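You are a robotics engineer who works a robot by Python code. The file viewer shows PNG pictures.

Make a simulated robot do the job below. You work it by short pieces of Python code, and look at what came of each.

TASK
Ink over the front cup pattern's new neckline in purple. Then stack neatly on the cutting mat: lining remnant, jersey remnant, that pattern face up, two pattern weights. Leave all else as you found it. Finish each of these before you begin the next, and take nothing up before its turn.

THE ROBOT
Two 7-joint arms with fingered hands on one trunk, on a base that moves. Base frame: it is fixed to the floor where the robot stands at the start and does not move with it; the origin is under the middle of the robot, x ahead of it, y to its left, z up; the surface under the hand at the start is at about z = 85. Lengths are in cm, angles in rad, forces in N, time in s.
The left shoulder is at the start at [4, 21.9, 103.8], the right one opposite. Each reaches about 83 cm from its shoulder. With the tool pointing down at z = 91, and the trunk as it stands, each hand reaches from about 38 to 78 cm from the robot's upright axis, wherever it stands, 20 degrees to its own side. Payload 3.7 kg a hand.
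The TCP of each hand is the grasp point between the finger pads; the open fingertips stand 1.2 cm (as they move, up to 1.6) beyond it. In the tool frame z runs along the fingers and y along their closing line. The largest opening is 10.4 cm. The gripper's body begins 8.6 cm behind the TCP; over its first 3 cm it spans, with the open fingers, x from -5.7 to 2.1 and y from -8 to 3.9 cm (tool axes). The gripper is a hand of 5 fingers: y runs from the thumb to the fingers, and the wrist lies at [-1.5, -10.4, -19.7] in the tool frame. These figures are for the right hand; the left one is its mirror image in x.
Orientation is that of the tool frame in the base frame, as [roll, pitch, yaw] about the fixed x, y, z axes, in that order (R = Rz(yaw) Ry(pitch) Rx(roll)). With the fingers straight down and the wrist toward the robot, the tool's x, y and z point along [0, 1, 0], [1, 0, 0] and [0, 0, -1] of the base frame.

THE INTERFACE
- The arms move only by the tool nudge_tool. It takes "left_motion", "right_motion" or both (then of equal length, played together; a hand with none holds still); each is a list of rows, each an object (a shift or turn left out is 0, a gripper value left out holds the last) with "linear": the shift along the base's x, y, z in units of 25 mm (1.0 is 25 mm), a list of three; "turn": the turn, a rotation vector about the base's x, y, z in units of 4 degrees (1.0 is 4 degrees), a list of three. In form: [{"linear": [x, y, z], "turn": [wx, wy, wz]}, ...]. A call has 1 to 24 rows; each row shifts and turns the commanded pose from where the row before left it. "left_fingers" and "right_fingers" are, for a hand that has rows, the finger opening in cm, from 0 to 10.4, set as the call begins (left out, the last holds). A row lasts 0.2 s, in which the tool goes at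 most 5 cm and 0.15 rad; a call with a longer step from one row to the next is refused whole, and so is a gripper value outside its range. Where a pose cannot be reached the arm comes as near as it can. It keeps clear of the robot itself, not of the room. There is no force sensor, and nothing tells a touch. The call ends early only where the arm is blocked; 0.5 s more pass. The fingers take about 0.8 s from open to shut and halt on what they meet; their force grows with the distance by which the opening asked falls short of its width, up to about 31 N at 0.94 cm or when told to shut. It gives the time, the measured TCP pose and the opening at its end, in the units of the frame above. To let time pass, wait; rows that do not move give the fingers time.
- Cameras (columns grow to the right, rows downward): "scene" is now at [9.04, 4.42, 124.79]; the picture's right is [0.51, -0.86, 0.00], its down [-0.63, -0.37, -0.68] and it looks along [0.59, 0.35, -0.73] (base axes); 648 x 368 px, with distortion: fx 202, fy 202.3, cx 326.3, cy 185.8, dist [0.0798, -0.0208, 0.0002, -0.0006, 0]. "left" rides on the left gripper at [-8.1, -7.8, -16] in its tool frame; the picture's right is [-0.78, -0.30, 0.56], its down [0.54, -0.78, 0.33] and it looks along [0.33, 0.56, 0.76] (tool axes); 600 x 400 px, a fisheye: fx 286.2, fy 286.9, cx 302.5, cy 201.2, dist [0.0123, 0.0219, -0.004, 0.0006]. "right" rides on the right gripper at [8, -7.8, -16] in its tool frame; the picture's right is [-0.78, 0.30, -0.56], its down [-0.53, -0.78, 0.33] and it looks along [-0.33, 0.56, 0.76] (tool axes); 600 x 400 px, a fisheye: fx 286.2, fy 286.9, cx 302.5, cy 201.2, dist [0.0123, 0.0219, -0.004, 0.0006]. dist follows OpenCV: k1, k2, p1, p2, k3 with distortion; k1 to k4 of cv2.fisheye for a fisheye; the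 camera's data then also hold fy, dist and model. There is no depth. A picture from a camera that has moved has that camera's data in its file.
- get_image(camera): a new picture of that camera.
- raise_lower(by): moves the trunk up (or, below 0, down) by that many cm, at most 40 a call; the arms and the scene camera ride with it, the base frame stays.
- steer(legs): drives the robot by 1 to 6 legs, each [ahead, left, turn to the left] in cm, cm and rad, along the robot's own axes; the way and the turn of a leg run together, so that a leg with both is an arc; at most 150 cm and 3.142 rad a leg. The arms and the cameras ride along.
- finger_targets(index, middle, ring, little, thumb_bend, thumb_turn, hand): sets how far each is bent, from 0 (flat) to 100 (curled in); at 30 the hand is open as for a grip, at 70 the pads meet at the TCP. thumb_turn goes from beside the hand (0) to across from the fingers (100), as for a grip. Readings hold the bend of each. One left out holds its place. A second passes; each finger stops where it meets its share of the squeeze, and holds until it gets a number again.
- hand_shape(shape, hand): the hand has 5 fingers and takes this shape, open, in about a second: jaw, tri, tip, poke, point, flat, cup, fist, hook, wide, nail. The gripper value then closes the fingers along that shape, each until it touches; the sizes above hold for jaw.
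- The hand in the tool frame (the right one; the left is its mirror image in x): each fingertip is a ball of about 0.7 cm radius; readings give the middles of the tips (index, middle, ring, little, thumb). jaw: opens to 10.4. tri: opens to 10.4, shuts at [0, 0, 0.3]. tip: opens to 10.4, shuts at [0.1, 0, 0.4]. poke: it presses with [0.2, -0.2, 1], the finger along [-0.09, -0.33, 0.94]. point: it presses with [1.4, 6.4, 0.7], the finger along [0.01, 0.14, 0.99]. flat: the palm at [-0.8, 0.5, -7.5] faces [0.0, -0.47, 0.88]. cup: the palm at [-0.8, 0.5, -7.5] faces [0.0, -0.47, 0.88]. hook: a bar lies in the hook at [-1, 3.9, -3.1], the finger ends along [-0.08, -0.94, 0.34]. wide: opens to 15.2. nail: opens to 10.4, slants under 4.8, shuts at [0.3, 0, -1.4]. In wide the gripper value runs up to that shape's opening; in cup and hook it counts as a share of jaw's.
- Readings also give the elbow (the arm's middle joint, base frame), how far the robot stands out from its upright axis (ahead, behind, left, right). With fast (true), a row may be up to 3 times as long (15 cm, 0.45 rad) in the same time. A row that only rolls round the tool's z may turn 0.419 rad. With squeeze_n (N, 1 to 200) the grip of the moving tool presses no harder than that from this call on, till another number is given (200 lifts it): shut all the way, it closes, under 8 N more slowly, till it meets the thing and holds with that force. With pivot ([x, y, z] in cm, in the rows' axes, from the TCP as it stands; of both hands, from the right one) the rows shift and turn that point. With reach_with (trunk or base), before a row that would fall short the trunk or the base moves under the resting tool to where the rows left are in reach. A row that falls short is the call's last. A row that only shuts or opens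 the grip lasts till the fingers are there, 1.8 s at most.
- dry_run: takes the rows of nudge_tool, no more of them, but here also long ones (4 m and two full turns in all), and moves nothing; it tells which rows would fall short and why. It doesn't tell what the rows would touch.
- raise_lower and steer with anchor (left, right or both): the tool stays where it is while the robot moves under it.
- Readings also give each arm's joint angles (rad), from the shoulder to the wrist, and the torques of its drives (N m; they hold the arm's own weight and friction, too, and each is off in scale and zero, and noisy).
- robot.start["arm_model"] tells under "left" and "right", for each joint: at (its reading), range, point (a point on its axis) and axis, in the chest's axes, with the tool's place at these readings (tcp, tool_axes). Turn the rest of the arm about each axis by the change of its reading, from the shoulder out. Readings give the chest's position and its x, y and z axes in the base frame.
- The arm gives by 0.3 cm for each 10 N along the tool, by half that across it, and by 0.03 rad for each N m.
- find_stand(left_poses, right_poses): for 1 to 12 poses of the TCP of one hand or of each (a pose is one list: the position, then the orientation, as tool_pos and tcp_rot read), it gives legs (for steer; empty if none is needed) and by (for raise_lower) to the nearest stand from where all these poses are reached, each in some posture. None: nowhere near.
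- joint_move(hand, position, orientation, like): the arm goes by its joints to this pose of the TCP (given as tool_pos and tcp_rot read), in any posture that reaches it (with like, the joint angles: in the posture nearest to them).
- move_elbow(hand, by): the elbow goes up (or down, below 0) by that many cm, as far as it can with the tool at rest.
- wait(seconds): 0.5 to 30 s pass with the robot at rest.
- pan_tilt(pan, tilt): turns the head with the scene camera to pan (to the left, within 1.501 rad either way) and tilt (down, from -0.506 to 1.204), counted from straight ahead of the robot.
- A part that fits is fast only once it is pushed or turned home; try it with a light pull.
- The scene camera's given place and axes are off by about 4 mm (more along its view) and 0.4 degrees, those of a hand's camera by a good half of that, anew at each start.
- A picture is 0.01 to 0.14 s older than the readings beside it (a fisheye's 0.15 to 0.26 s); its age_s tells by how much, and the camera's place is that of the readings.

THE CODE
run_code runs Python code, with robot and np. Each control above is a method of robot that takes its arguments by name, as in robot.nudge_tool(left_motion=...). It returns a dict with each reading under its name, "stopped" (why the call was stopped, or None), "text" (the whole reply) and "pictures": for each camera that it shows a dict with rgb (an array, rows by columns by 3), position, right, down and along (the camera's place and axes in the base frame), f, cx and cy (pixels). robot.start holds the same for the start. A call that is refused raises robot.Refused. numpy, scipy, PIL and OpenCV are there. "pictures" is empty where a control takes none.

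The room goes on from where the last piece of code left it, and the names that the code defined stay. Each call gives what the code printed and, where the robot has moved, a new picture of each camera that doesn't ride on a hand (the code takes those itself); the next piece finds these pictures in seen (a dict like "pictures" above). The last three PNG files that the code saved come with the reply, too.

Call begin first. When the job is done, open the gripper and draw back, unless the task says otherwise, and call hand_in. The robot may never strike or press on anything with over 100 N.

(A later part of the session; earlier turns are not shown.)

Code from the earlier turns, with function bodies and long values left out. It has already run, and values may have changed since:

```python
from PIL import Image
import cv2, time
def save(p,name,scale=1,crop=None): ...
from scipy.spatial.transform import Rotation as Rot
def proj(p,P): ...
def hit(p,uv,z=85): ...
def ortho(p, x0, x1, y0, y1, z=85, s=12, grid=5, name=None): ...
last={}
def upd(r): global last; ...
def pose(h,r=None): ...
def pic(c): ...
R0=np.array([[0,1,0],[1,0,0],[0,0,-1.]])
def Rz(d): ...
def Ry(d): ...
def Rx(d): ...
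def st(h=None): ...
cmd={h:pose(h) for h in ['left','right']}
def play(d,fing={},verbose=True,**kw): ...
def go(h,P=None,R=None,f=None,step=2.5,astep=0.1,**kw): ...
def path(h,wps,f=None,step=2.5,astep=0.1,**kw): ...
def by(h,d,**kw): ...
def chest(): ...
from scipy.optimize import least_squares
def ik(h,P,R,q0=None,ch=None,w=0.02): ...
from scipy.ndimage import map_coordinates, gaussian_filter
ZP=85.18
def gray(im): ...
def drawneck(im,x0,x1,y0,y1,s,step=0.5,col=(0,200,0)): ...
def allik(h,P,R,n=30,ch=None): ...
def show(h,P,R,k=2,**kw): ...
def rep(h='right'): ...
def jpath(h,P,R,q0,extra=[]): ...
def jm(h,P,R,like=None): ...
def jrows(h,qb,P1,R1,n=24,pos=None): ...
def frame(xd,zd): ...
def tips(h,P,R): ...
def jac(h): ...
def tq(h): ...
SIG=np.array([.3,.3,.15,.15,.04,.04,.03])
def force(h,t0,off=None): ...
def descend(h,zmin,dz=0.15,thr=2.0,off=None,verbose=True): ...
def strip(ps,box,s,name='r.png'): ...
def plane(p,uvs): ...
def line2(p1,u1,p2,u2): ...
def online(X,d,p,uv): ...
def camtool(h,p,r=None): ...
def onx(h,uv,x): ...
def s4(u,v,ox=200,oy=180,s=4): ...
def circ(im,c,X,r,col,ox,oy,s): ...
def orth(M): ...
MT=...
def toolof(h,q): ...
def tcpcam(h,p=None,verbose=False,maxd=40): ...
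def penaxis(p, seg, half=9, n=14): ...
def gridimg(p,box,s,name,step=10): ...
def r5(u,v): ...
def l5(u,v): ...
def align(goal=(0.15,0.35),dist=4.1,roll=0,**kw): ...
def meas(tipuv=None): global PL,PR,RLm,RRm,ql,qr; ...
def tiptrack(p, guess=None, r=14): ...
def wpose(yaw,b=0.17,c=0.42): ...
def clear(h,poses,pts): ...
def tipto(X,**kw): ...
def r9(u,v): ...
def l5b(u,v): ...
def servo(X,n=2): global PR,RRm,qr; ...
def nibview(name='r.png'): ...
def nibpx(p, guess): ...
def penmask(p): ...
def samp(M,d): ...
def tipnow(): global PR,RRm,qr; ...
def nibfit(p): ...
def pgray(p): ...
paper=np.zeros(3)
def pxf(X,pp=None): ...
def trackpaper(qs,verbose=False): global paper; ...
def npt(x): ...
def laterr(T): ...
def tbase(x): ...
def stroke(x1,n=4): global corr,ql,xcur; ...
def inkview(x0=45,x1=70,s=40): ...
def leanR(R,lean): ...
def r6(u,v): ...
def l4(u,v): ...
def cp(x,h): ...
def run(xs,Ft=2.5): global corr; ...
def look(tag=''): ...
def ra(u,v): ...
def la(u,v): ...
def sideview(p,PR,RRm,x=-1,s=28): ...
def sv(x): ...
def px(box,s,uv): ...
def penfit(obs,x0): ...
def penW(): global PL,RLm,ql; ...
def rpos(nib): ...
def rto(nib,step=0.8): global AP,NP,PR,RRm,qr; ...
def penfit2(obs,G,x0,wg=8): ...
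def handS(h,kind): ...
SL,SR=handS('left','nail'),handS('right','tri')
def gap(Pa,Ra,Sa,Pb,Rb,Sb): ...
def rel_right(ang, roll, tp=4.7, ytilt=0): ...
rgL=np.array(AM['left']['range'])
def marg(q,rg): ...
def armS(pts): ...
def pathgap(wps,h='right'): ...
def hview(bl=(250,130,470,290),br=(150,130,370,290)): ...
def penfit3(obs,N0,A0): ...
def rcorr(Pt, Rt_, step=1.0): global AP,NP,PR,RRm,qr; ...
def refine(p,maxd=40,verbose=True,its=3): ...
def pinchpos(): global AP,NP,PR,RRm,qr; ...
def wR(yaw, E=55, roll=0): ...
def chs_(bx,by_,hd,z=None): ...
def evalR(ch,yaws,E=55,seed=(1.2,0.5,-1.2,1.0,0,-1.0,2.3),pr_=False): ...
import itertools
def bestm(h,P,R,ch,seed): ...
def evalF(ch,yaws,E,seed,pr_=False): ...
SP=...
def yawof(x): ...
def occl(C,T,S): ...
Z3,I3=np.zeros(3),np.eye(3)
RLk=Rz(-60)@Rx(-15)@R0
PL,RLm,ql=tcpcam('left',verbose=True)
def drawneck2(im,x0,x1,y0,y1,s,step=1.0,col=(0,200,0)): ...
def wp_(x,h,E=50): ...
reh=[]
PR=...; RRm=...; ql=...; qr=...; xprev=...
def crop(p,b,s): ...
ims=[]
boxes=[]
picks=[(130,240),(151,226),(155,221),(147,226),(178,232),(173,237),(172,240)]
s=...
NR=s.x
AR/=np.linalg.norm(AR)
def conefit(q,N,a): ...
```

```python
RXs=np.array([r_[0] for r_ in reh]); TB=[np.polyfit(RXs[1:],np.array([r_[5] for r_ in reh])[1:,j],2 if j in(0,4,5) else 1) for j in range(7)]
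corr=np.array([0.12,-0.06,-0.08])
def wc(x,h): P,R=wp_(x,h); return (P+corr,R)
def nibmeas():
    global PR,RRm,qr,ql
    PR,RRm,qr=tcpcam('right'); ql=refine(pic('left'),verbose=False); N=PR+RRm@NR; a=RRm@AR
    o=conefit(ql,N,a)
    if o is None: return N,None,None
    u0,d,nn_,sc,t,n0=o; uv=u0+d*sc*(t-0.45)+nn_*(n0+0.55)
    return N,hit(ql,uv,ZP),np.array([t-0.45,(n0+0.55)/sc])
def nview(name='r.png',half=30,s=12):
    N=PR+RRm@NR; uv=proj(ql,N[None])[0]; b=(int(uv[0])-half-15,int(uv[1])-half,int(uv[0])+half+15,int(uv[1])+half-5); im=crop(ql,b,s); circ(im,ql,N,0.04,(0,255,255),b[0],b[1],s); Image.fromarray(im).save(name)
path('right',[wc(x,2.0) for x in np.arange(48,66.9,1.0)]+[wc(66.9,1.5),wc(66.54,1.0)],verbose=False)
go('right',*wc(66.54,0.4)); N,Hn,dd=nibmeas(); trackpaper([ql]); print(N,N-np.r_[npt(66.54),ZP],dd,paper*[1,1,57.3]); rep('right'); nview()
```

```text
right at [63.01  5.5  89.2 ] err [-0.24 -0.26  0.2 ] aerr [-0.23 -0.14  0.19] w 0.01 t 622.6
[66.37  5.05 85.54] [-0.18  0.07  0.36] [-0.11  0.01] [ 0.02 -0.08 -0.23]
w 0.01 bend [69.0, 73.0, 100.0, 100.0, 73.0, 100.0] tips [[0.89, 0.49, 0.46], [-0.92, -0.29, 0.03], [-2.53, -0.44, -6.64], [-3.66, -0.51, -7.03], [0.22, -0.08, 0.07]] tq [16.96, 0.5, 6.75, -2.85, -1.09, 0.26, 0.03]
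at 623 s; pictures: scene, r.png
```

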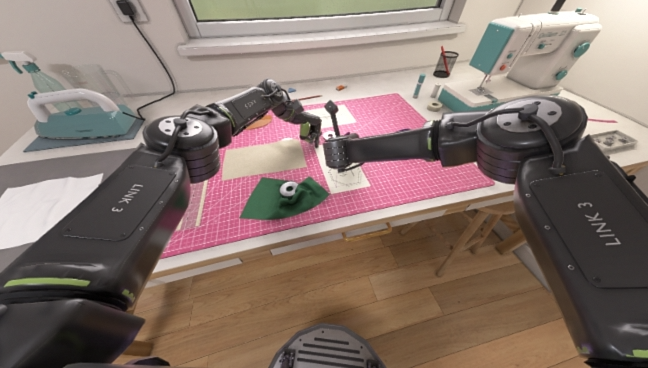

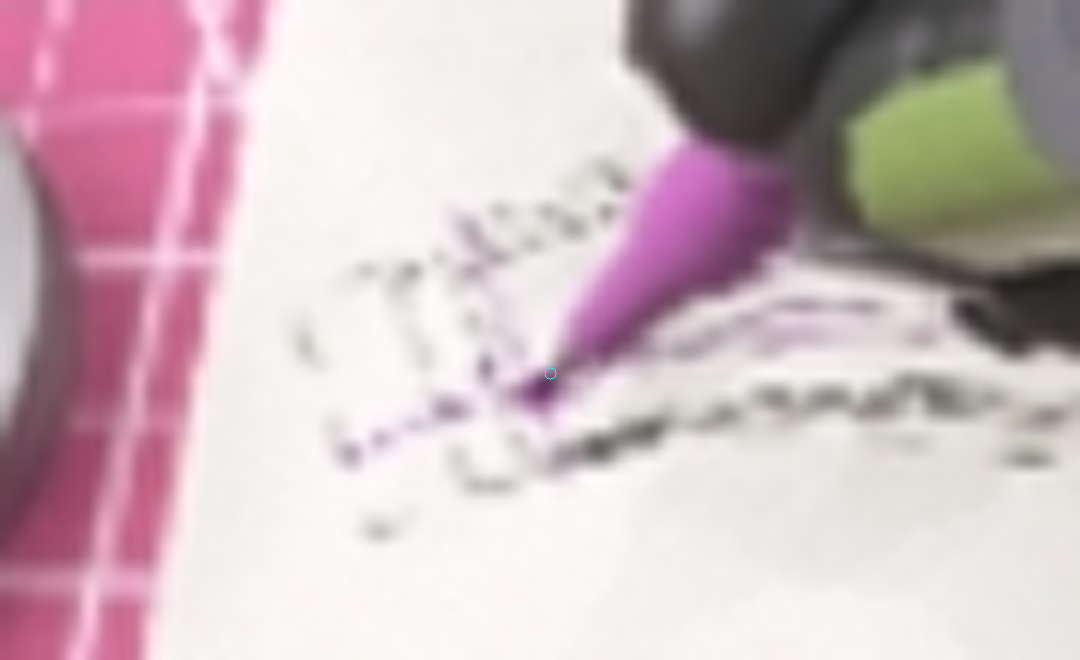

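```python
trackpaper([ql],verbose=True); print(paper*[1,1,57.3])
paper=np.array([-0.12,-0.05,0.43/57.3]); trackpaper([reh[-1][3]],verbose=True); print(paper*[1,1,57.3]); print(npt(66.54),npt(48.02))
a=ortho(ql,44,71,-2,14,z=ZP,s=40,grid=0); b=ortho(reh[-1][3],44,71,-2,14,z=ZP,s=40,grid=0); Image.fromarray(np.hstack([drawneck2(a,44,71,-2,14,40),drawneck2(b,44,71,-2,14,40)])).save('o1.png')
```

```text
7 [[54.8  10.2   0.02 -0.07  0.01  0.  ]
 [50.9   9.7   0.03 -0.05  0.01 -0.  ]
 [47.9   6.5   0.03 -0.03 -0.01 -0.01]
 [53.9   6.1   0.02 -0.07 -0.    0.  ]
 [52.4   6.1   0.02 -0.06 -0.   -0.  ]
 [51.2   3.3   0.02 -0.06 -0.01  0.01]
 [68.6   0.6  -0.01 -0.13  0.    0.  ]]
[ 0.02 -0.08 -0.23]
6 [[47.9   2.4  -0.14 -0.31 -0.    0.01]
 [53.9   6.1  -0.32 -0.05  0.01  0.  ]
 [52.4   6.1  -0.32 -0.13  0.01  0.01]
 [56.5   3.3  -0.21  0.07  0.01 -0.  ]
 [51.2   3.3  -0.18 -0.16 -0.01 -0.  ]
 [46.2   0.1  -0.02 -0.35 -0.03 -0.03]]
[-0.31  0.09  2.5 ]
[66.26  5.6 ] [47.55  9.45]
at 623 s; pictures: o1.png
```

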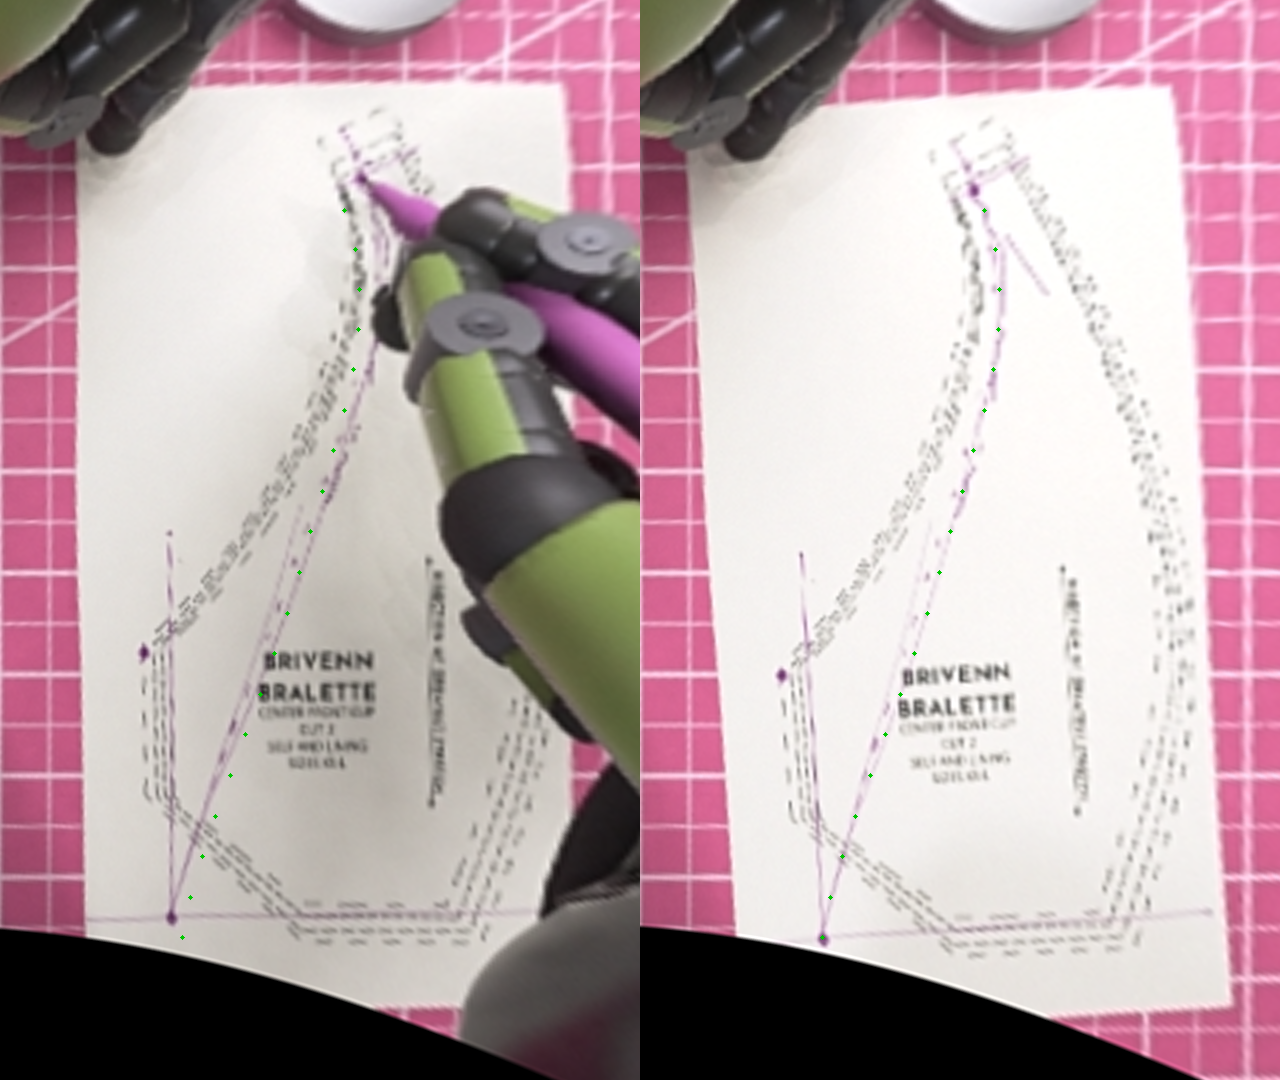

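```python
tipL=np.array(last['left_fingertips'][0]); paper=np.array([-0.12,-0.05,0.43/57.3])
for r_ in reh+[(0,0,0,ql)]:
    P_,R_=toolof('left',r_[3]); trackpaper([r_[3]]); print(r_[0],'tip',P_+R_@tipL,'rot',np.degrees(Rot.from_matrix(R_@RLk.T).as_rotvec()),'paper',paper*[1,1,57.3],'pt under finger',pxf([67.7,10.8]))
print(pose('left')[0],cmd['left'][0],chest(),tq('left')); rep('left')
```

```text
66.5 tip [67.67 10.86 85.96] rot [-0.48 -0.13  0.11] paper [-0.11 -0.05  0.41] pt under finger [67.55 10.83]
64.5 tip [67.67 10.87 85.98] rot [-0.51 -0.15  0.11] paper [-0.11 -0.04  0.38] pt under finger [67.56 10.83]
62 tip [67.64 10.92 85.98] rot [-0.5  -0.12  0.09] paper [-0.12 -0.05  0.36] pt under finger [67.55 10.82]
59 tip [67.63 10.93 85.93] rot [-0.48 -0.08  0.08] paper [-0.11 -0.05  0.39] pt under finger [67.56 10.82]
56 tip [67.64 10.92 86.  ] rot [-0.51 -0.12  0.1 ] paper [-0.11 -0.05  0.37] pt under finger [67.55 10.82]
53 tip [67.63 10.91 85.92] rot [-0.48 -0.1   0.09] paper [-0.11 -0.05  0.39] pt under finger [67.56 10.82]
50.5 tip [67.65 10.9  86.  ] rot [-0.52 -0.13  0.11] paper [-0.11 -0.05  0.4 ] pt under finger [67.56 10.82]
48 tip [67.67 10.87 85.85] rot [-0.46 -0.1   0.1 ] paper [-0.31  0.09  2.5 ] pt under finger [67.17 11.35]
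0 tip [67.67 11.   85.92] rot [-0.4  -0.11  0.13] paper [ 0.02 -0.08 -0.23] pt under finger [67.74 10.68]
[67.7  11.27 86.4 ] [67.61 11.2  85.92] (array([  0.27,  24.86, 109.91]), array([[ 0.94,  0.34,  0.  ],
       [-0.34,  0.94, -0.  ],
       [-0.  , -0.  ,  1.  ]])) [17.29 -1.35  2.36 -0.5   0.12 -0.71 -0.16]
w 0.0 bend [71.0, 93.0, 95.0, 96.0, 100.0, 100.0] tips [[-0.2, -0.01, 0.28], [0.94, -0.34, -4.75], [2.51, -0.7, -5.44], [3.75, -0.74, -6.18], [-0.56, -0.29, -4.15]] tq [17.29, -1.35, 2.36, -0.5, 0.12, -0.71, -0.16]
at 623 s; pictures: none, as the robot has not moved
```

```python
by('right',[0,0,1.5],verbose=False); F0=[]
for i in range(8):
    upd(robot.wait(seconds=0.5)); q_=refine(pic('left'),verbose=False); trackpaper([q_]); F0.append(q_); print(last['t'],'paper',paper*[1,1,57.3],'under finger',pxf([67.7,10.8]),tq('left')[:4])
strip([reh[-2][3],reh[-1][3],F0[-1]],(280,110,600,310),1.9,'a.png')
```

```text
623.8 paper [ 0.08 -0.12 -1.  ] under finger [67.86 10.49] [15.96 -1.27  1.73 -0.07]
624.3 paper [ 0.07 -0.12 -0.96] under finger [67.85 10.5 ] [16.15 -0.8   1.61  0.02]
624.8 paper [-0.05 -0.05  0.43] under finger [67.62 10.83] [17.84 -0.55  2.09 -0.4 ]
625.3 paper [-0.16  0.05  1.83] under finger [67.38 11.19] [19.04 -0.16  2.61 -0.78]
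625.8 paper [-0.17  0.05  1.84] under finger [67.37 11.19] [20.23 -0.26  3.   -0.69]
626.3 paper [-0.08 -0.03  0.67] under finger [67.57 10.89] [18.97 -1.57  2.4  -0.7 ]
626.8 paper [-0.03 -0.06  0.36] under finger [67.64 10.8 ] [17.97 -1.5   2.42 -0.85]
627.3 paper [-0.04 -0.07  0.36] under finger [67.63 10.8 ] [18.03 -0.45  2.46 -0.16]
at 627 s; pictures: scene, a.png
```

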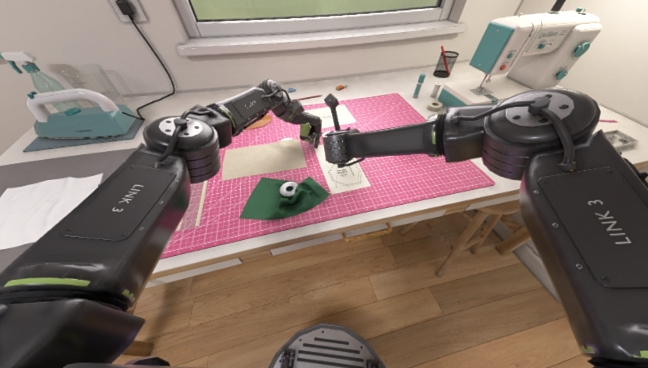

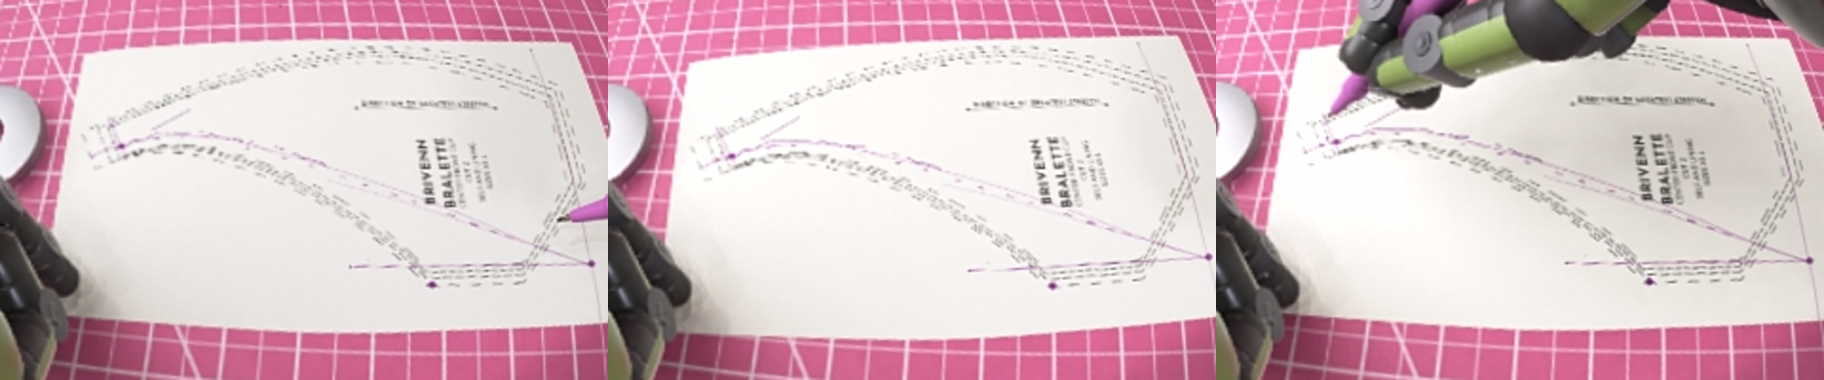

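```python
by('left',[0,0,1.6],step=0.8)
for i in range(4):
    upd(robot.wait(seconds=0.5)); q_=refine(pic('left'),verbose=False); trackpaper([q_]); print(last['t'],'paper',paper*[1,1,57.3],q_['position'],tq('left')[:4])
ql=q_; a=ortho(ql,44,71,-2,14,z=ZP,s=40,grid=0); Image.fromarray(drawneck2(a,44,71,-2,14,40)).save('o1.png')
```

```text
left at [67.67 11.23 87.58] err [0.06 0.03 0.06] aerr [-0.25 -0.07  0.15] w 0.0 t 628.9
629.4 paper [-0.05 -0.06  0.36] [ 60.65  15.99 105.  ] [20.55 -0.3   3.45 -1.5 ]
629.9 paper [-0.05 -0.06  0.36] [ 60.67  16.01 105.01] [20.25 -0.63  3.41 -1.  ]
630.4 paper [-0.05 -0.06  0.35] [ 60.67  16.01 105.01] [20.33 -0.74  3.17 -0.96]
630.9 paper [-0.05 -0.06  0.35] [ 60.67  16.01 105.01] [20.27 -0.74  3.24 -1.03]
at 631 s; pictures: scene, o1.png
```

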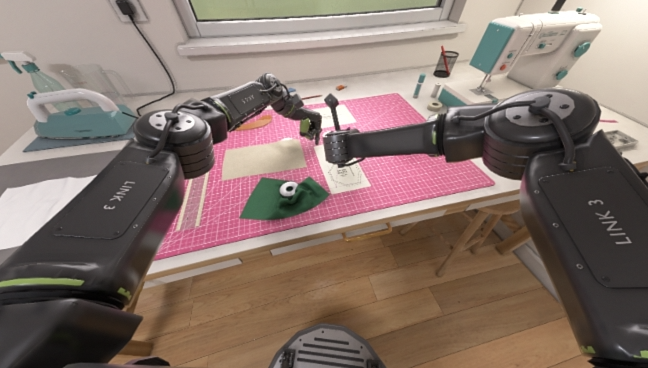

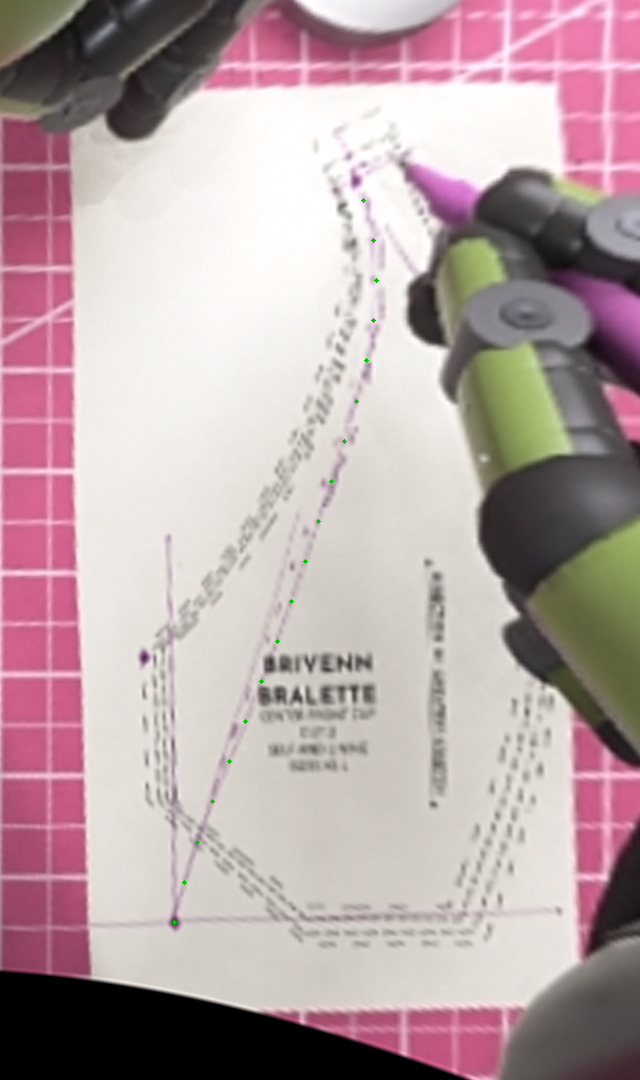

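```python
corr=np.array([0.25,-0.1,-0.06])
go('right',*wc(66.54,0.9),verbose=False); go('right',*wc(66.54,0.35),verbose=False); N,Hn,dd=nibmeas(); print(N-np.r_[npt(66.54),ZP],dd)
e=N[:2]-npt(66.54); corr[:2]-=0.7*e
go('right',*wc(66.54,0.2),verbose=False); t0=tq('right'); h=0.2
for i in range(7):
    N,Hn,dd=nibmeas(); F=force('right',t0,cmd['right'][1]@NR); print('h %.2f'%h,'nom',N-np.r_[npt(66.54),ZP],'seen',Hn[:2]-npt(66.54),'defl',dd,'F',F)
    if F[2]>1.5 or N[2]<ZP-0.2: break
    h-=0.1; go('right',*wc(66.54,h),verbose=False)
trackpaper([ql]); print(paper*[1,1,57.3]); nview(); rep('right')
```

```text
[ 0.09 -0.05  0.74] [-0.04  0.04]
h 0.20 nom [ 0.1  -0.11  0.29] seen [ 0.22 -0.27] defl [-0.04 -0.02] F [0. 0. 0.]
h 0.10 nom [ 0.   -0.12  0.06] seen [ 0.08 -0.17] defl [-0.05 -0.07] F [-0.56 -0.27  0.78]
h 0.00 nom [ 0.03 -0.09  0.06] seen [ 0.12 -0.12] defl [-0.07 -0.07] F [-0.86 -0.47  1.95]
[-0.05 -0.06  0.33]
w 0.01 bend [69.0, 73.0, 100.0, 100.0, 73.0, 100.0] tips [[0.89, 0.49, 0.46], [-0.92, -0.29, 0.03], [-2.53, -0.44, -6.64], [-3.66, -0.51, -7.03], [0.22, -0.08, 0.07]] tq [15.52, -0.59, 6.47, -2.8, -0.85, 0.12, -0.02]
at 633 s; pictures: scene, r.png
```

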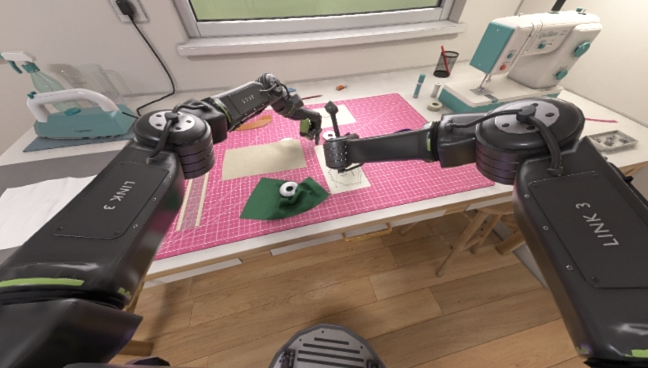

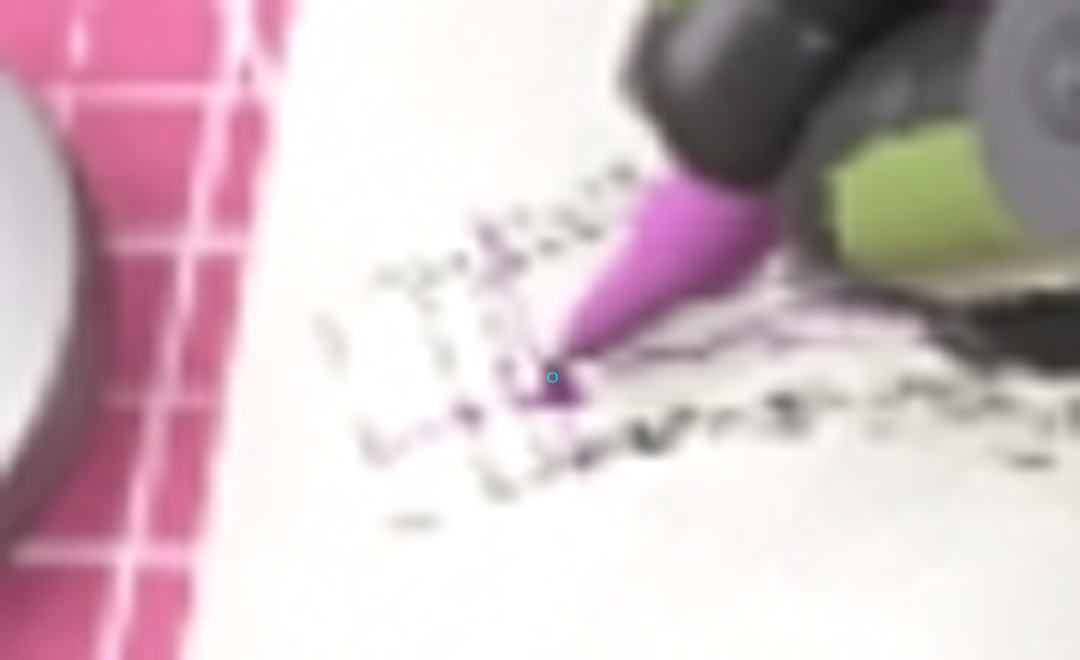

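```python
log2=[]; xcur=66.54
def stroke2(x1,n=3):
    global xcur
    c0=globals().get('corr_prev',corr).copy(); rows=[]
    for s_,x in zip(np.linspace(0,1,n+1)[1:],np.linspace(xcur,x1,n+1)[1:]):
        P,R=wp_(x,0); rows.append((P+c0+(corr-c0)*min(1,s_*1.5),R))
    play({'right':rows},verbose=False); xcur=x1; globals()['corr_prev']=corr.copy()
    N,Hn,dd=nibmeas(); trackpaper([ql,qr]); F=force('right',tbase(x1),cmd['right'][1]@NR)
    xs,le=laterr(Hn if Hn is not None else N); xs2,le2=laterr(N)
    print('x %.1f at %.2f lat %.2f (nom %.2f) nomz %.2f'%(x1,xs,le,le2,N[2]-ZP),'defl',dd,'F',F,'paper',paper*[1,1,57.3],'corr',corr,'t',last['t'])
    log2.append((x1,xs,le,le2,N,dd,F,paper.copy())); return le,N,dd,F
corr_prev=corr.copy(); corr[1]+=0.1
stroke2(65.9); nview(); rep('right')
```

```text
x 65.9 at 66.06 lat 0.02 (nom 0.05) nomz -0.00 defl [-0.12 -0.1 ] F [1.49 0.58 2.28] paper [-0.05 -0.06  0.34] corr [ 0.19  0.04 -0.06] t 634.3
w 0.01 bend [70.0, 73.0, 100.0, 100.0, 70.0, 100.0] tips [[1.01, 0.39, 0.4], [-0.87, -0.18, 0.06], [-2.53, -0.44, -6.64], [-3.66, -0.51, -7.03], [0.22, -0.08, 0.07]] tq [14.75, 0.18, 5.84, -2.94, -0.39, 0.34, -0.17]
at 634 s; pictures: scene, r.png
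```

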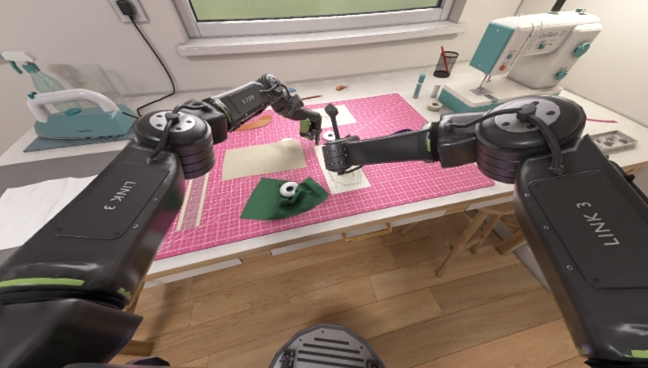

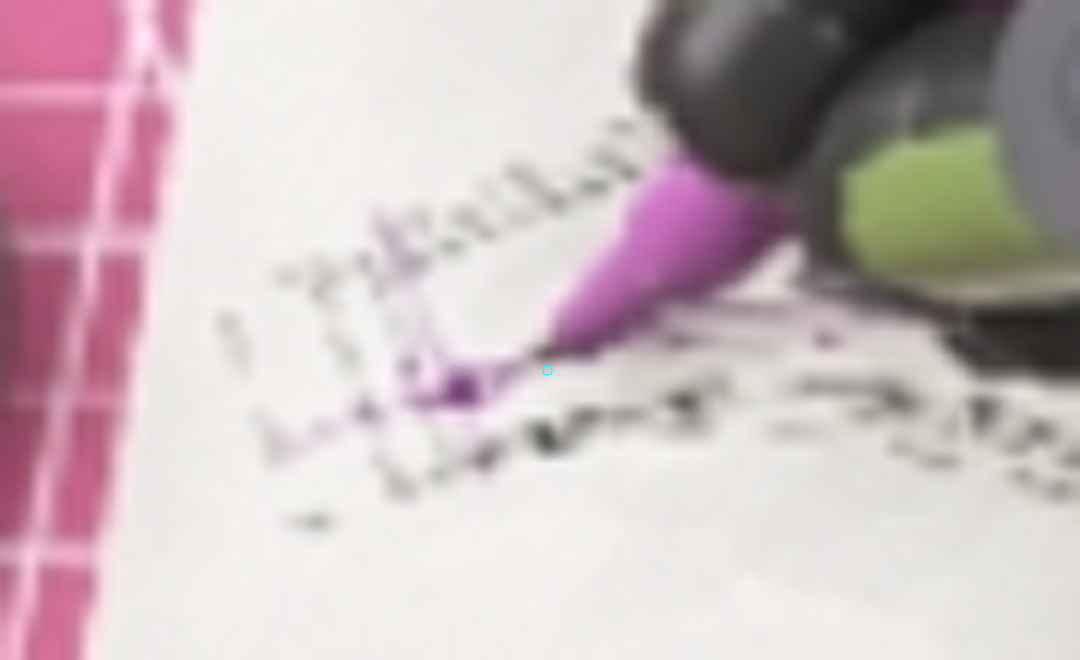

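```python
def run2(xs,Ft=2.3):
    for x in xs:
        x_,xs_,le,le2,N,dd,F,pp=log2[-1]; l=0.7*le+0.3*le2
        corr[1]+=-0.45*l; corr[2]+=np.clip((F[2]-Ft)*0.025,-0.04,0.06)
        le,N,dd,F=stroke2(x)
        if dd is None or abs(le)>0.25 or F[2]>5.5 or abs(dd).max()>0.45 or abs(paper-pp)[:2].max()>0.12: print('halt'); break
run2([65.2,64.5,63.7,62.9,62.1]); nview(half=40,s=10); rep('right')
```

```text
x 65.2 at 65.50 lat -0.02 (nom 0.07) nomz -0.00 defl [-0.   -0.13] F [2.98 0.59 2.  ] paper [-0.2  -0.07  0.03] corr [ 0.19  0.02 -0.06] t 635.4
halt
w 0.01 bend [70.0, 73.0, 100.0, 100.0, 70.0, 100.0] tips [[0.91, 0.45, 0.38], [-1.01, -0.33, 0.13], [-2.53, -0.44, -6.64], [-3.66, -0.51, -7.03], [0.06, 0.0, 0.08]] tq [14.9, -0.04, 5.77, -2.7, -0.2, 0.45, -0.22]
at 635 s; pictures: scene, r.png
```

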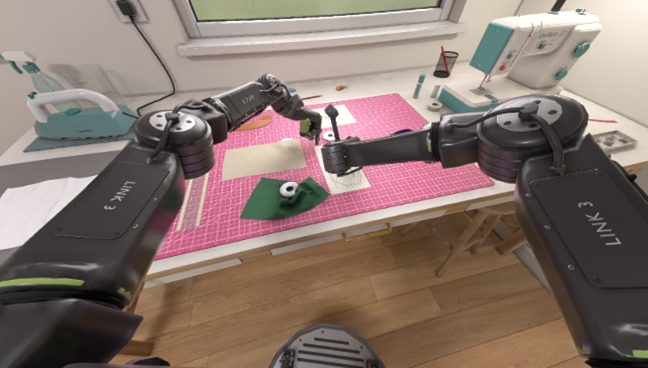

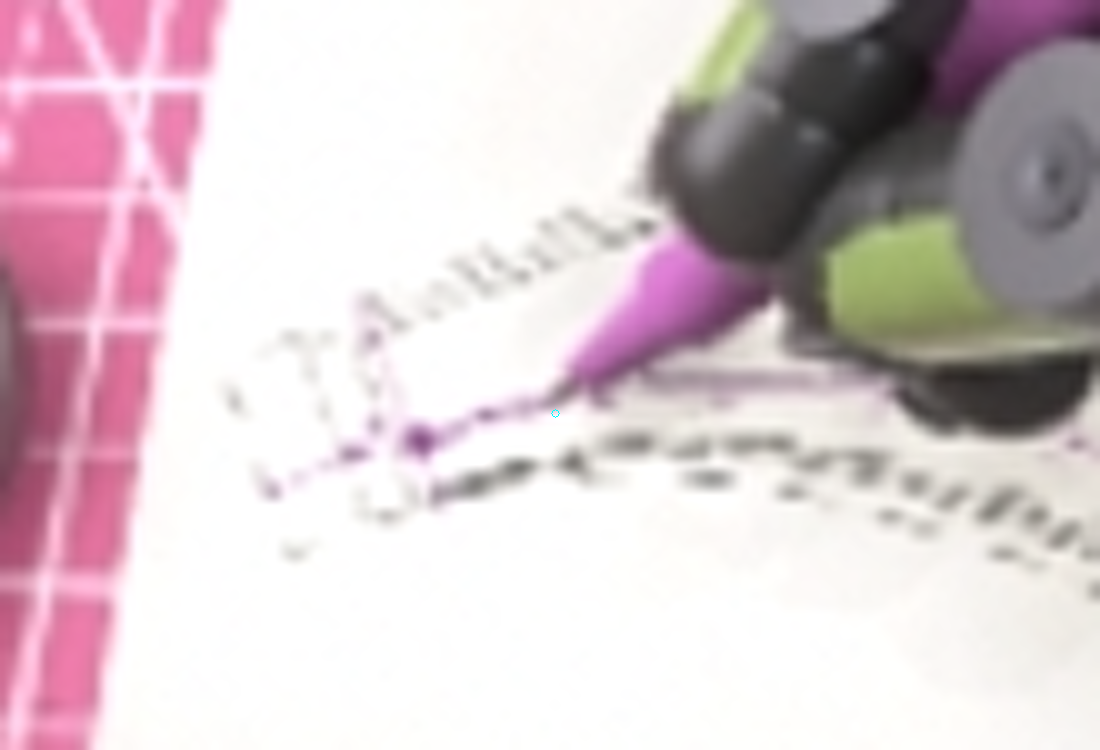

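```python
by('left',[-0.2,0,-0.9],verbose=False); by('left',[0,0,-0.15],verbose=False); t0l=tq('left'); print(cmd['left'][0])
for z in (86.32,86.2,86.1):
    go('left',np.r_[cmd['left'][0][:2],z],verbose=False); print(z,pose('left')[0],force('left',t0l))
for i in range(4):
    upd(robot.wait(seconds=0.5)); q_=refine(pic('left'),verbose=False); trackpaper([q_]); print(last['t'],'paper',paper*[1,1,57.3],force('left',t0l),pose('left')[0])
```

```text
[67.41 11.2  86.47]
86.32 [67.46 11.11 86.42] [-0.4   0.24  0.31]
86.2 [67.48 11.14 86.4 ] [ 0.03 -0.27  0.02]
86.1 [67.49 11.11 86.38] [ 0.78 -0.37  1.63]
638.3 paper [-0.2  -0.15  0.63] [ 0.57 -0.11  1.59] [67.37 11.03 86.09]
638.8 paper [-0.21 -0.15  0.62] [-0.54  0.42  1.76] [67.35 11.05 86.12]
639.3 paper [-0.21 -0.14  0.56] [-0.34 -0.26  2.  ] [67.32 11.07 86.32]
639.8 paper [-0.2  -0.14  0.52] [-0.67  0.96  2.97] [67.34 11.09 86.29]
at 640 s; pictures: scene
```

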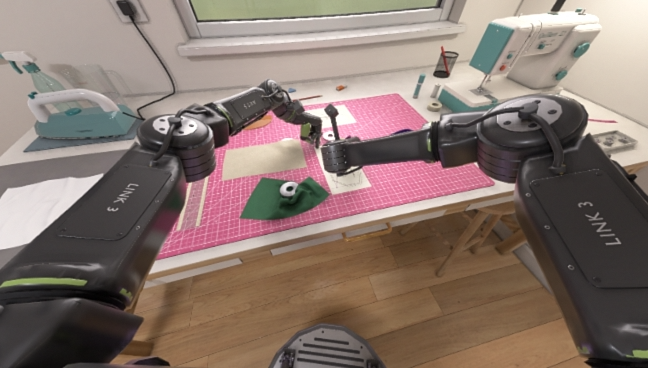

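```python
N,Hn,dd=nibmeas(); trackpaper([ql,qr]); print(laterr(Hn),laterr(N),paper*[1,1,57.3])
log2[-1]=log2[-1][:2]+(laterr(Hn)[1],laterr(N)[1])+log2[-1][4:7]+(paper.copy(),)
run2([64.6,63.9,63.2,62.4]); nview(half=40,s=10); rep('right'); print(force('left',t0l))
```

```text
(np.float64(65.30000000000278), -0.09671626100489102) (np.float64(65.32000000000278), 0.05260930284786894) [-0.2  -0.14  0.53]
x 64.6 at 64.62 lat -0.11 (nom 0.12) nomz 0.07 defl [ 0.19 -0.15] F [ 3.39 -0.01  2.01] paper [-0.23  0.01 -0.79] corr [ 0.19  0.05 -0.07] t 640.9
halt
w 0.01 bend [70.0, 73.0, 100.0, 100.0, 72.0, 100.0] tips [[0.97, 0.25, 0.42], [-1.01, -0.33, 0.13], [-2.53, -0.44, -6.64], [-3.66, -0.51, -7.03], [0.06, 0.0, 0.08]] tq [14.38, 0.05, 5.77, -2.03, -0.16, 0.33, -0.16]
[-0.22  0.04  2.54]
at 641 s; pictures: scene, r.png
```

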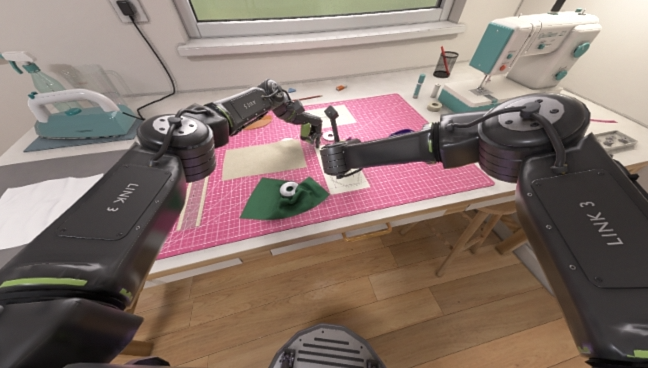

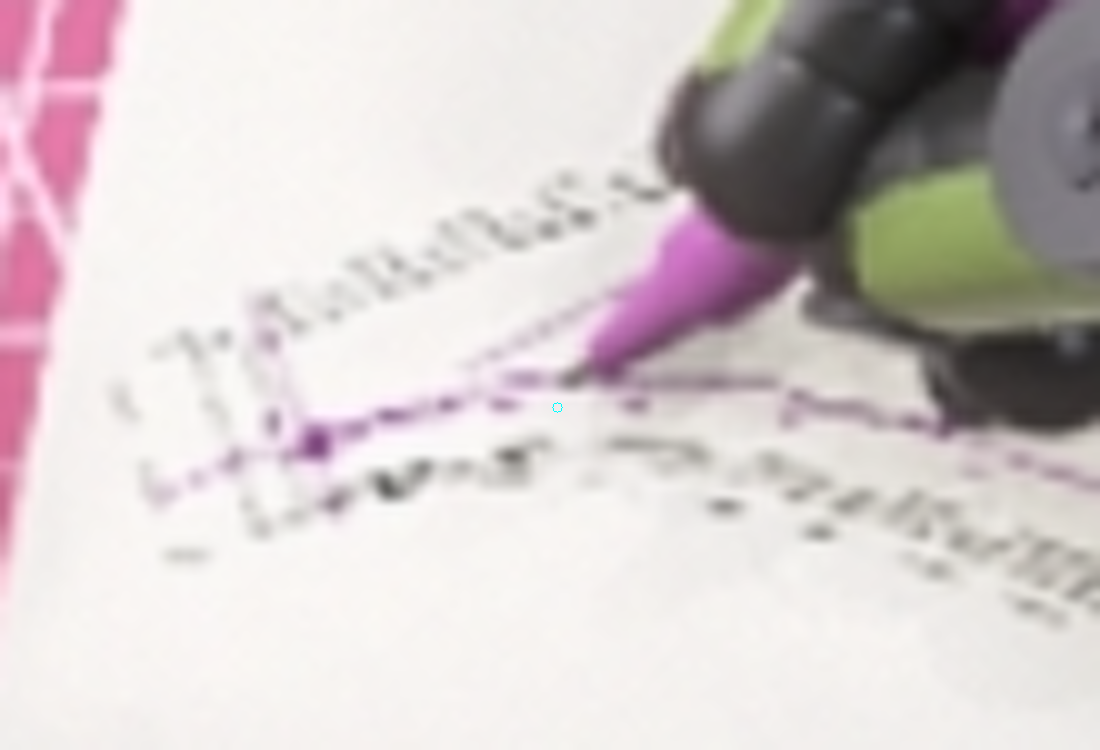

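```python
strip([reh[1][4],qr],(260,160,430,290),5,'r.png'); strip([reh[1][3],ql],(330,0,600,200),3.2,'a.png')
J=jac('right'); Jv=J[:3]+np.cross(J[3:].T,(cmd['right'][1]@NR)/100).T; print(Jv.T, SIG, tq('right')-tbase(64.6))
```

```text
[[ 0.23 -0.09  0.63]
 [ 0.03 -0.64  0.04]
 [ 0.1   0.33  0.29]
 [-0.25  0.35 -0.18]
 [-0.14 -0.02 -0.19]
 [-0.05 -0.26  0.05]
 [ 0.03 -0.01  0.04]] [0.3  0.3  0.15 0.15 0.04 0.04 0.03] [-2.33 -0.26 -1.08  1.43  0.83  0.07 -0.11]
at 641 s; pictures: r.png, a.png
```

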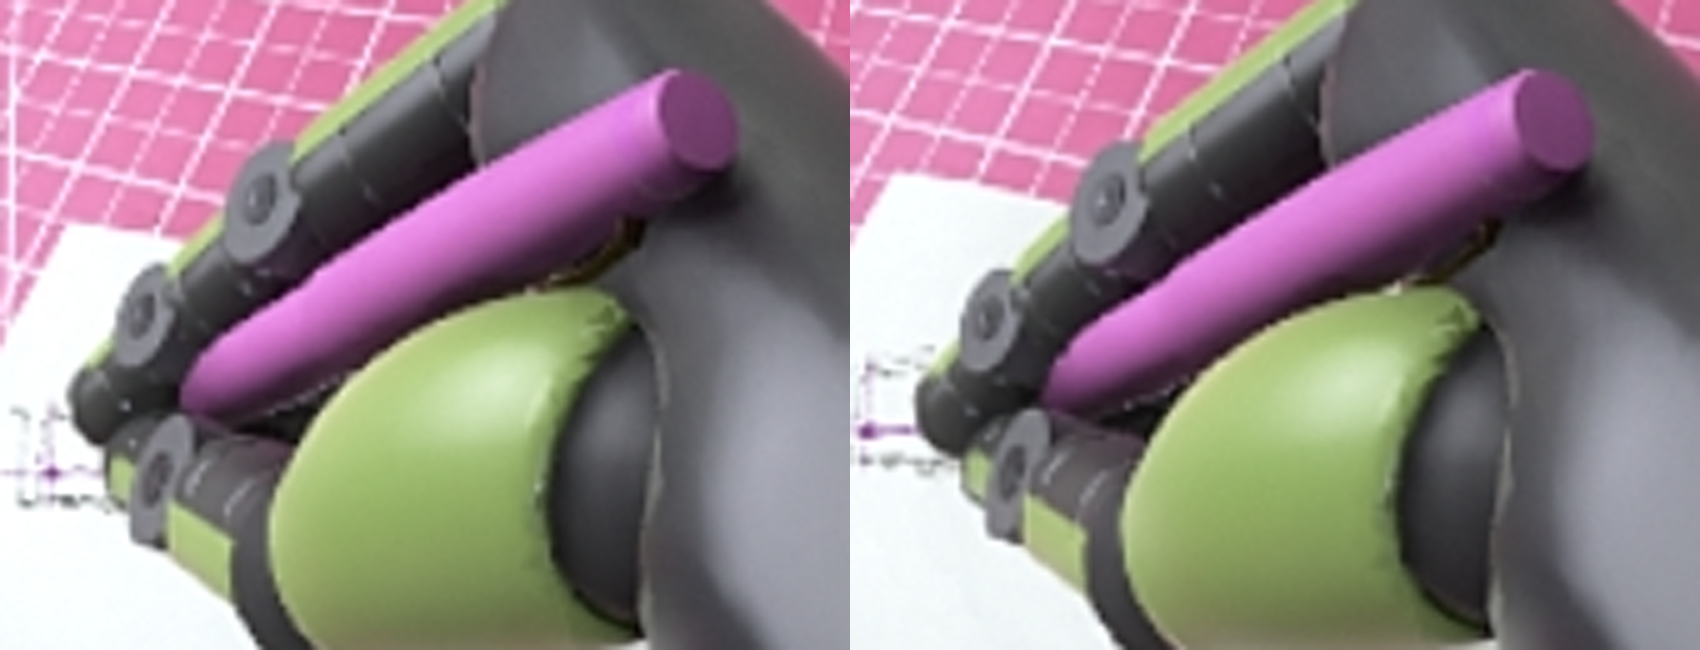

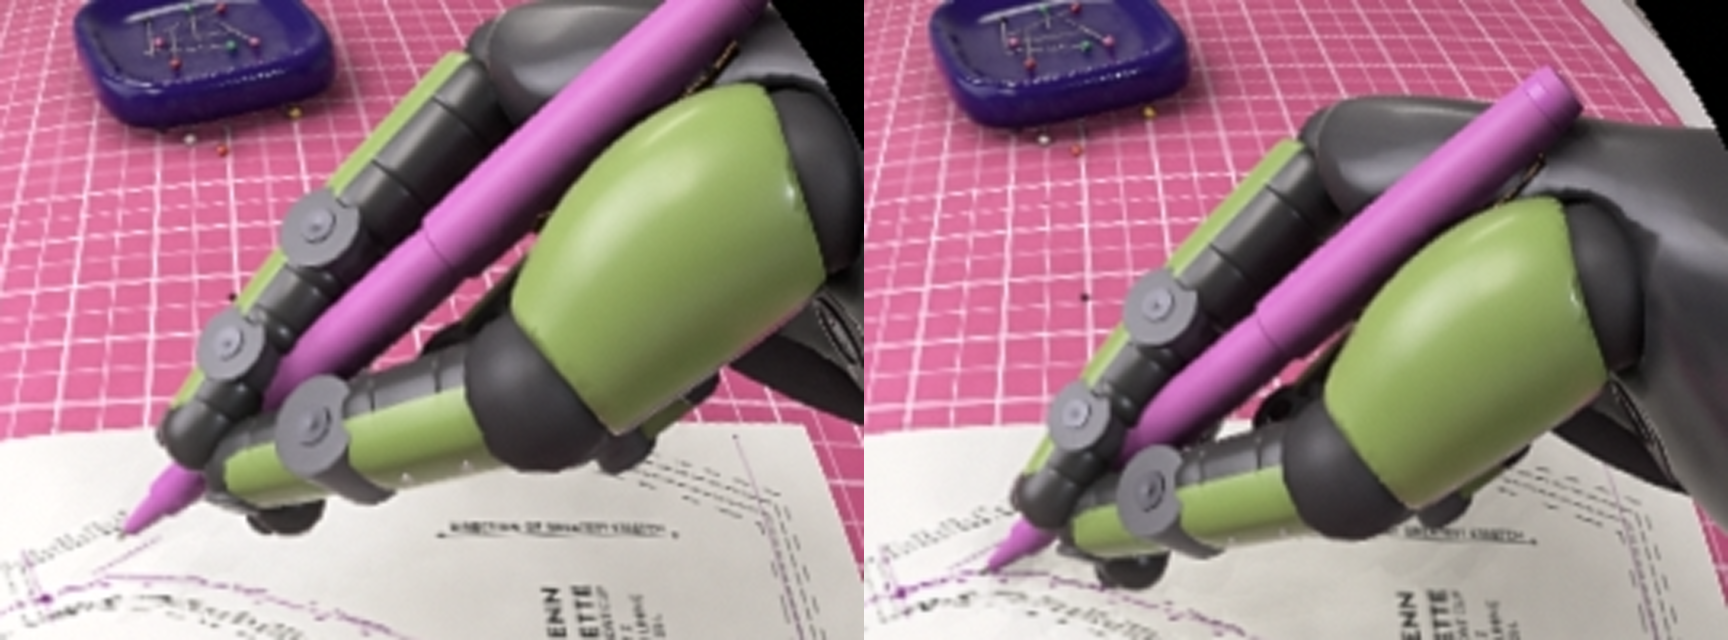

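```python
by('right',[0,0,0.8],verbose=False); by('right',[-4,1,1.2],verbose=False); by('left',[0,0,2.0],step=1,verbose=False)
ql=refine(pic('left'),verbose=False); trackpaper([ql]); print(paper*[1,1,57.3]); rep('right')
def yawof(x): return float(np.interp(x,[48,60,66.5],[14,14,0]))
XP=np.arange(64.8,47.9,-2.1); chn=chest(); q=np.array(last['right_joint angles']); RS=[]
for x in XP:
    R=wR(yawof(x),50); P=np.r_[npt(x),ZP]-R@NR; q,e,pts=ik('right',P,R,q,chn,w=0.003); RS.append(np.vstack([np.c_[P+SR[:,:3]@R.T,SR[:,3]],armS(pts)]))
print(q,e)
Hp=np.r_[pxf([67.9,4.0]),ZP]; out=[]
for yaw,pit,rol in itertools.product(range(-130,-30,10),range(-50,31,10),range(-40,41,10)):
    R=Rz(yaw)@Ry(pit)@Rx(rol)@R0; P=Hp+[0,0,0.7]-R@SP[0,:3]; A=np.c_[P+SP[:,:3]@R.T,SP[:,3]]
    if (A[1:,2]-A[1:,3]).min()<86.0 or (A[4:,2]-A[4:,3]).min()<87.0 or (R@[0.09,-0.33,0.94])[2]>-0.55: continue
    g=min(gap(Z3,I3,A,Z3,I3,B)[0] for B in RS)
    if g<1.5: continue
    C=P+R@MT['left'][0]; Rc=R@MT['left'][1]; sc=[]
    for x,B in zip(XP,RS):
        T=np.r_[npt(x),ZP]; d=T-C; L=np.linalg.norm(d); dc=Rc.T@d/L; th=np.arccos(dc[2]); uv=286*th*dc[:2]/np.linalg.norm(dc[:2])
        ok=abs(uv[0])<285 and abs(uv[1])<190 and occl(C,T,np.delete(A,[-1,-2],0))>0.3 and occl(C,T,B)>0.2
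        sc.append(np.sqrt(1-(d[1]/L)**2)/L*286 if ok else 0)
    out.append((np.mean(sc),min(sc),yaw,pit,rol,g,P,R,C,np.round(sc,0)))
out.sort(key=lambda r:-(r[0]+r[1])); k=0
for o in out:
    ql_,e,pts=ik('left',o[6],o[7],None,chn,w=0.003)
    if e>0.05 or marg(ql_,rgL)<0.25 or ql_[3]<0.5: continue
    print(o[2:5],'gap %.1f'%(o[5]),'cam',o[8],'px/cm',o[9],'q',ql_); k+=1
    if k>9: break
```

```text
[-0.24  0.01 -0.86]
w 0.01 bend [67.0, 73.0, 100.0, 100.0, 70.0, 100.0] tips [[1.01, 0.55, 0.51], [-0.89, -0.32, 0.12], [-2.53, -0.44, -6.64], [-3.66, -0.51, -7.03], [0.15, -0.02, 0.06]] tq [15.63, 0.6, 7.11, -3.07, -1.01, 0.35, -0.04]
[ 1.71 -0.08 -2.    1.87 -2.22  1.87  0.53] 5.648595522389043e-06
(-70, 0, 10) gap 1.6 cam [ 55.03   7.56 100.62] px/cm [15. 16. 17. 18. 18. 18. 18.  0.  0.] q [ 1.63  0.05 -2.05  0.58 -0.97  0.72  2.59]
(-80, -10, 10) gap 1.5 cam [55.44 12.09 99.04] px/cm [14. 15. 16. 17. 18. 18. 19.  0.  0.] q [ 1.55  0.19 -1.84  0.68 -0.88  0.64  2.25]
(-70, -10, 0) gap 2.5 cam [ 56.66  11.04 100.63] px/cm [14. 15. 16. 17. 17. 17. 17.  0.  0.] q [ 1.54  0.15 -1.85  0.58 -0.81  0.7   2.39]
(-60, -10, -10) gap 2.7 cam [ 58.04  10.68 101.72] px/cm [14. 15. 15. 16. 16. 16. 16.  0.  0.] q [ 1.53  0.15 -1.84  0.52 -0.75  0.72  2.53]
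(-50, -10, -20) gap 2.9 cam [ 59.31  10.98 102.3 ] px/cm [14. 15. 15. 15. 15. 15. 15.  0.  0.] q [ 1.51  0.19 -1.83  0.56 -0.7   0.67  2.69]
(-100, -10, 20) gap 1.9 cam [56.58 15.83 97.01] px/cm [ 0.  0. 13. 14. 15. 16. 17. 17.  0.] q [ 1.49  0.18 -1.69  0.58 -0.8   0.79  1.72]
at 644 s; pictures: scene
```

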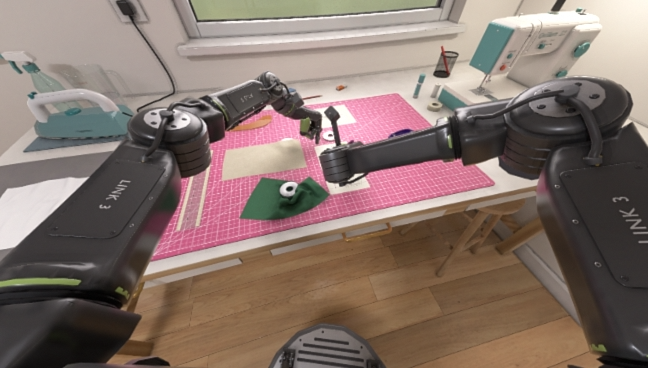

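```python
def lhold(Hxy,R,thr=2.0):
    global PL,RLm,ql,t0l
    tipL=np.array(last['left_fingertips'][0]); P=np.r_[Hxy,ZP+0.7]-R@tipL
    go('left',P+[0,0,1.8],R,step=1.5,astep=0.07,verbose=False); PL,RLm,ql=tcpcam('left'); e=tips('left',PL,RLm)[0]-np.r_[Hxy,ZP+2.5]; print('tip err',e)
    go('left',P-e+[0,0,0.6],verbose=False); by('left',[0,0,-0.2],verbose=False); t0l=tq('left')
    for i in range(8):
        by('left',[0,0,-0.1],verbose=False); F=force('left',t0l)
        if F[2]>thr*0.7: break
    PL,RLm,ql=tcpcam('left'); trackpaper([ql]); print('hold',i,tips('left',PL,RLm)[0],F,'paper',paper*[1,1,57.3],last['left_joint angles'])
RLk=Rz(-60)@Ry(-10)@Rx(-10)@R0
by('right',[-2,0,0],verbose=False)
lhold(pxf([67.8,4.0]),RLk); save(ql,'l.png',2)
```

```text
tip err [ 0.36 -0.16 -0.01]
hold 3 [67.34  3.95 85.93] [0.16 0.07 2.57] paper [-0.21  0.   -0.7 ] [1.541, 0.182, -1.854, 0.599, -0.771, 0.693, 2.573]
at 650 s; pictures: scene, l.png
```

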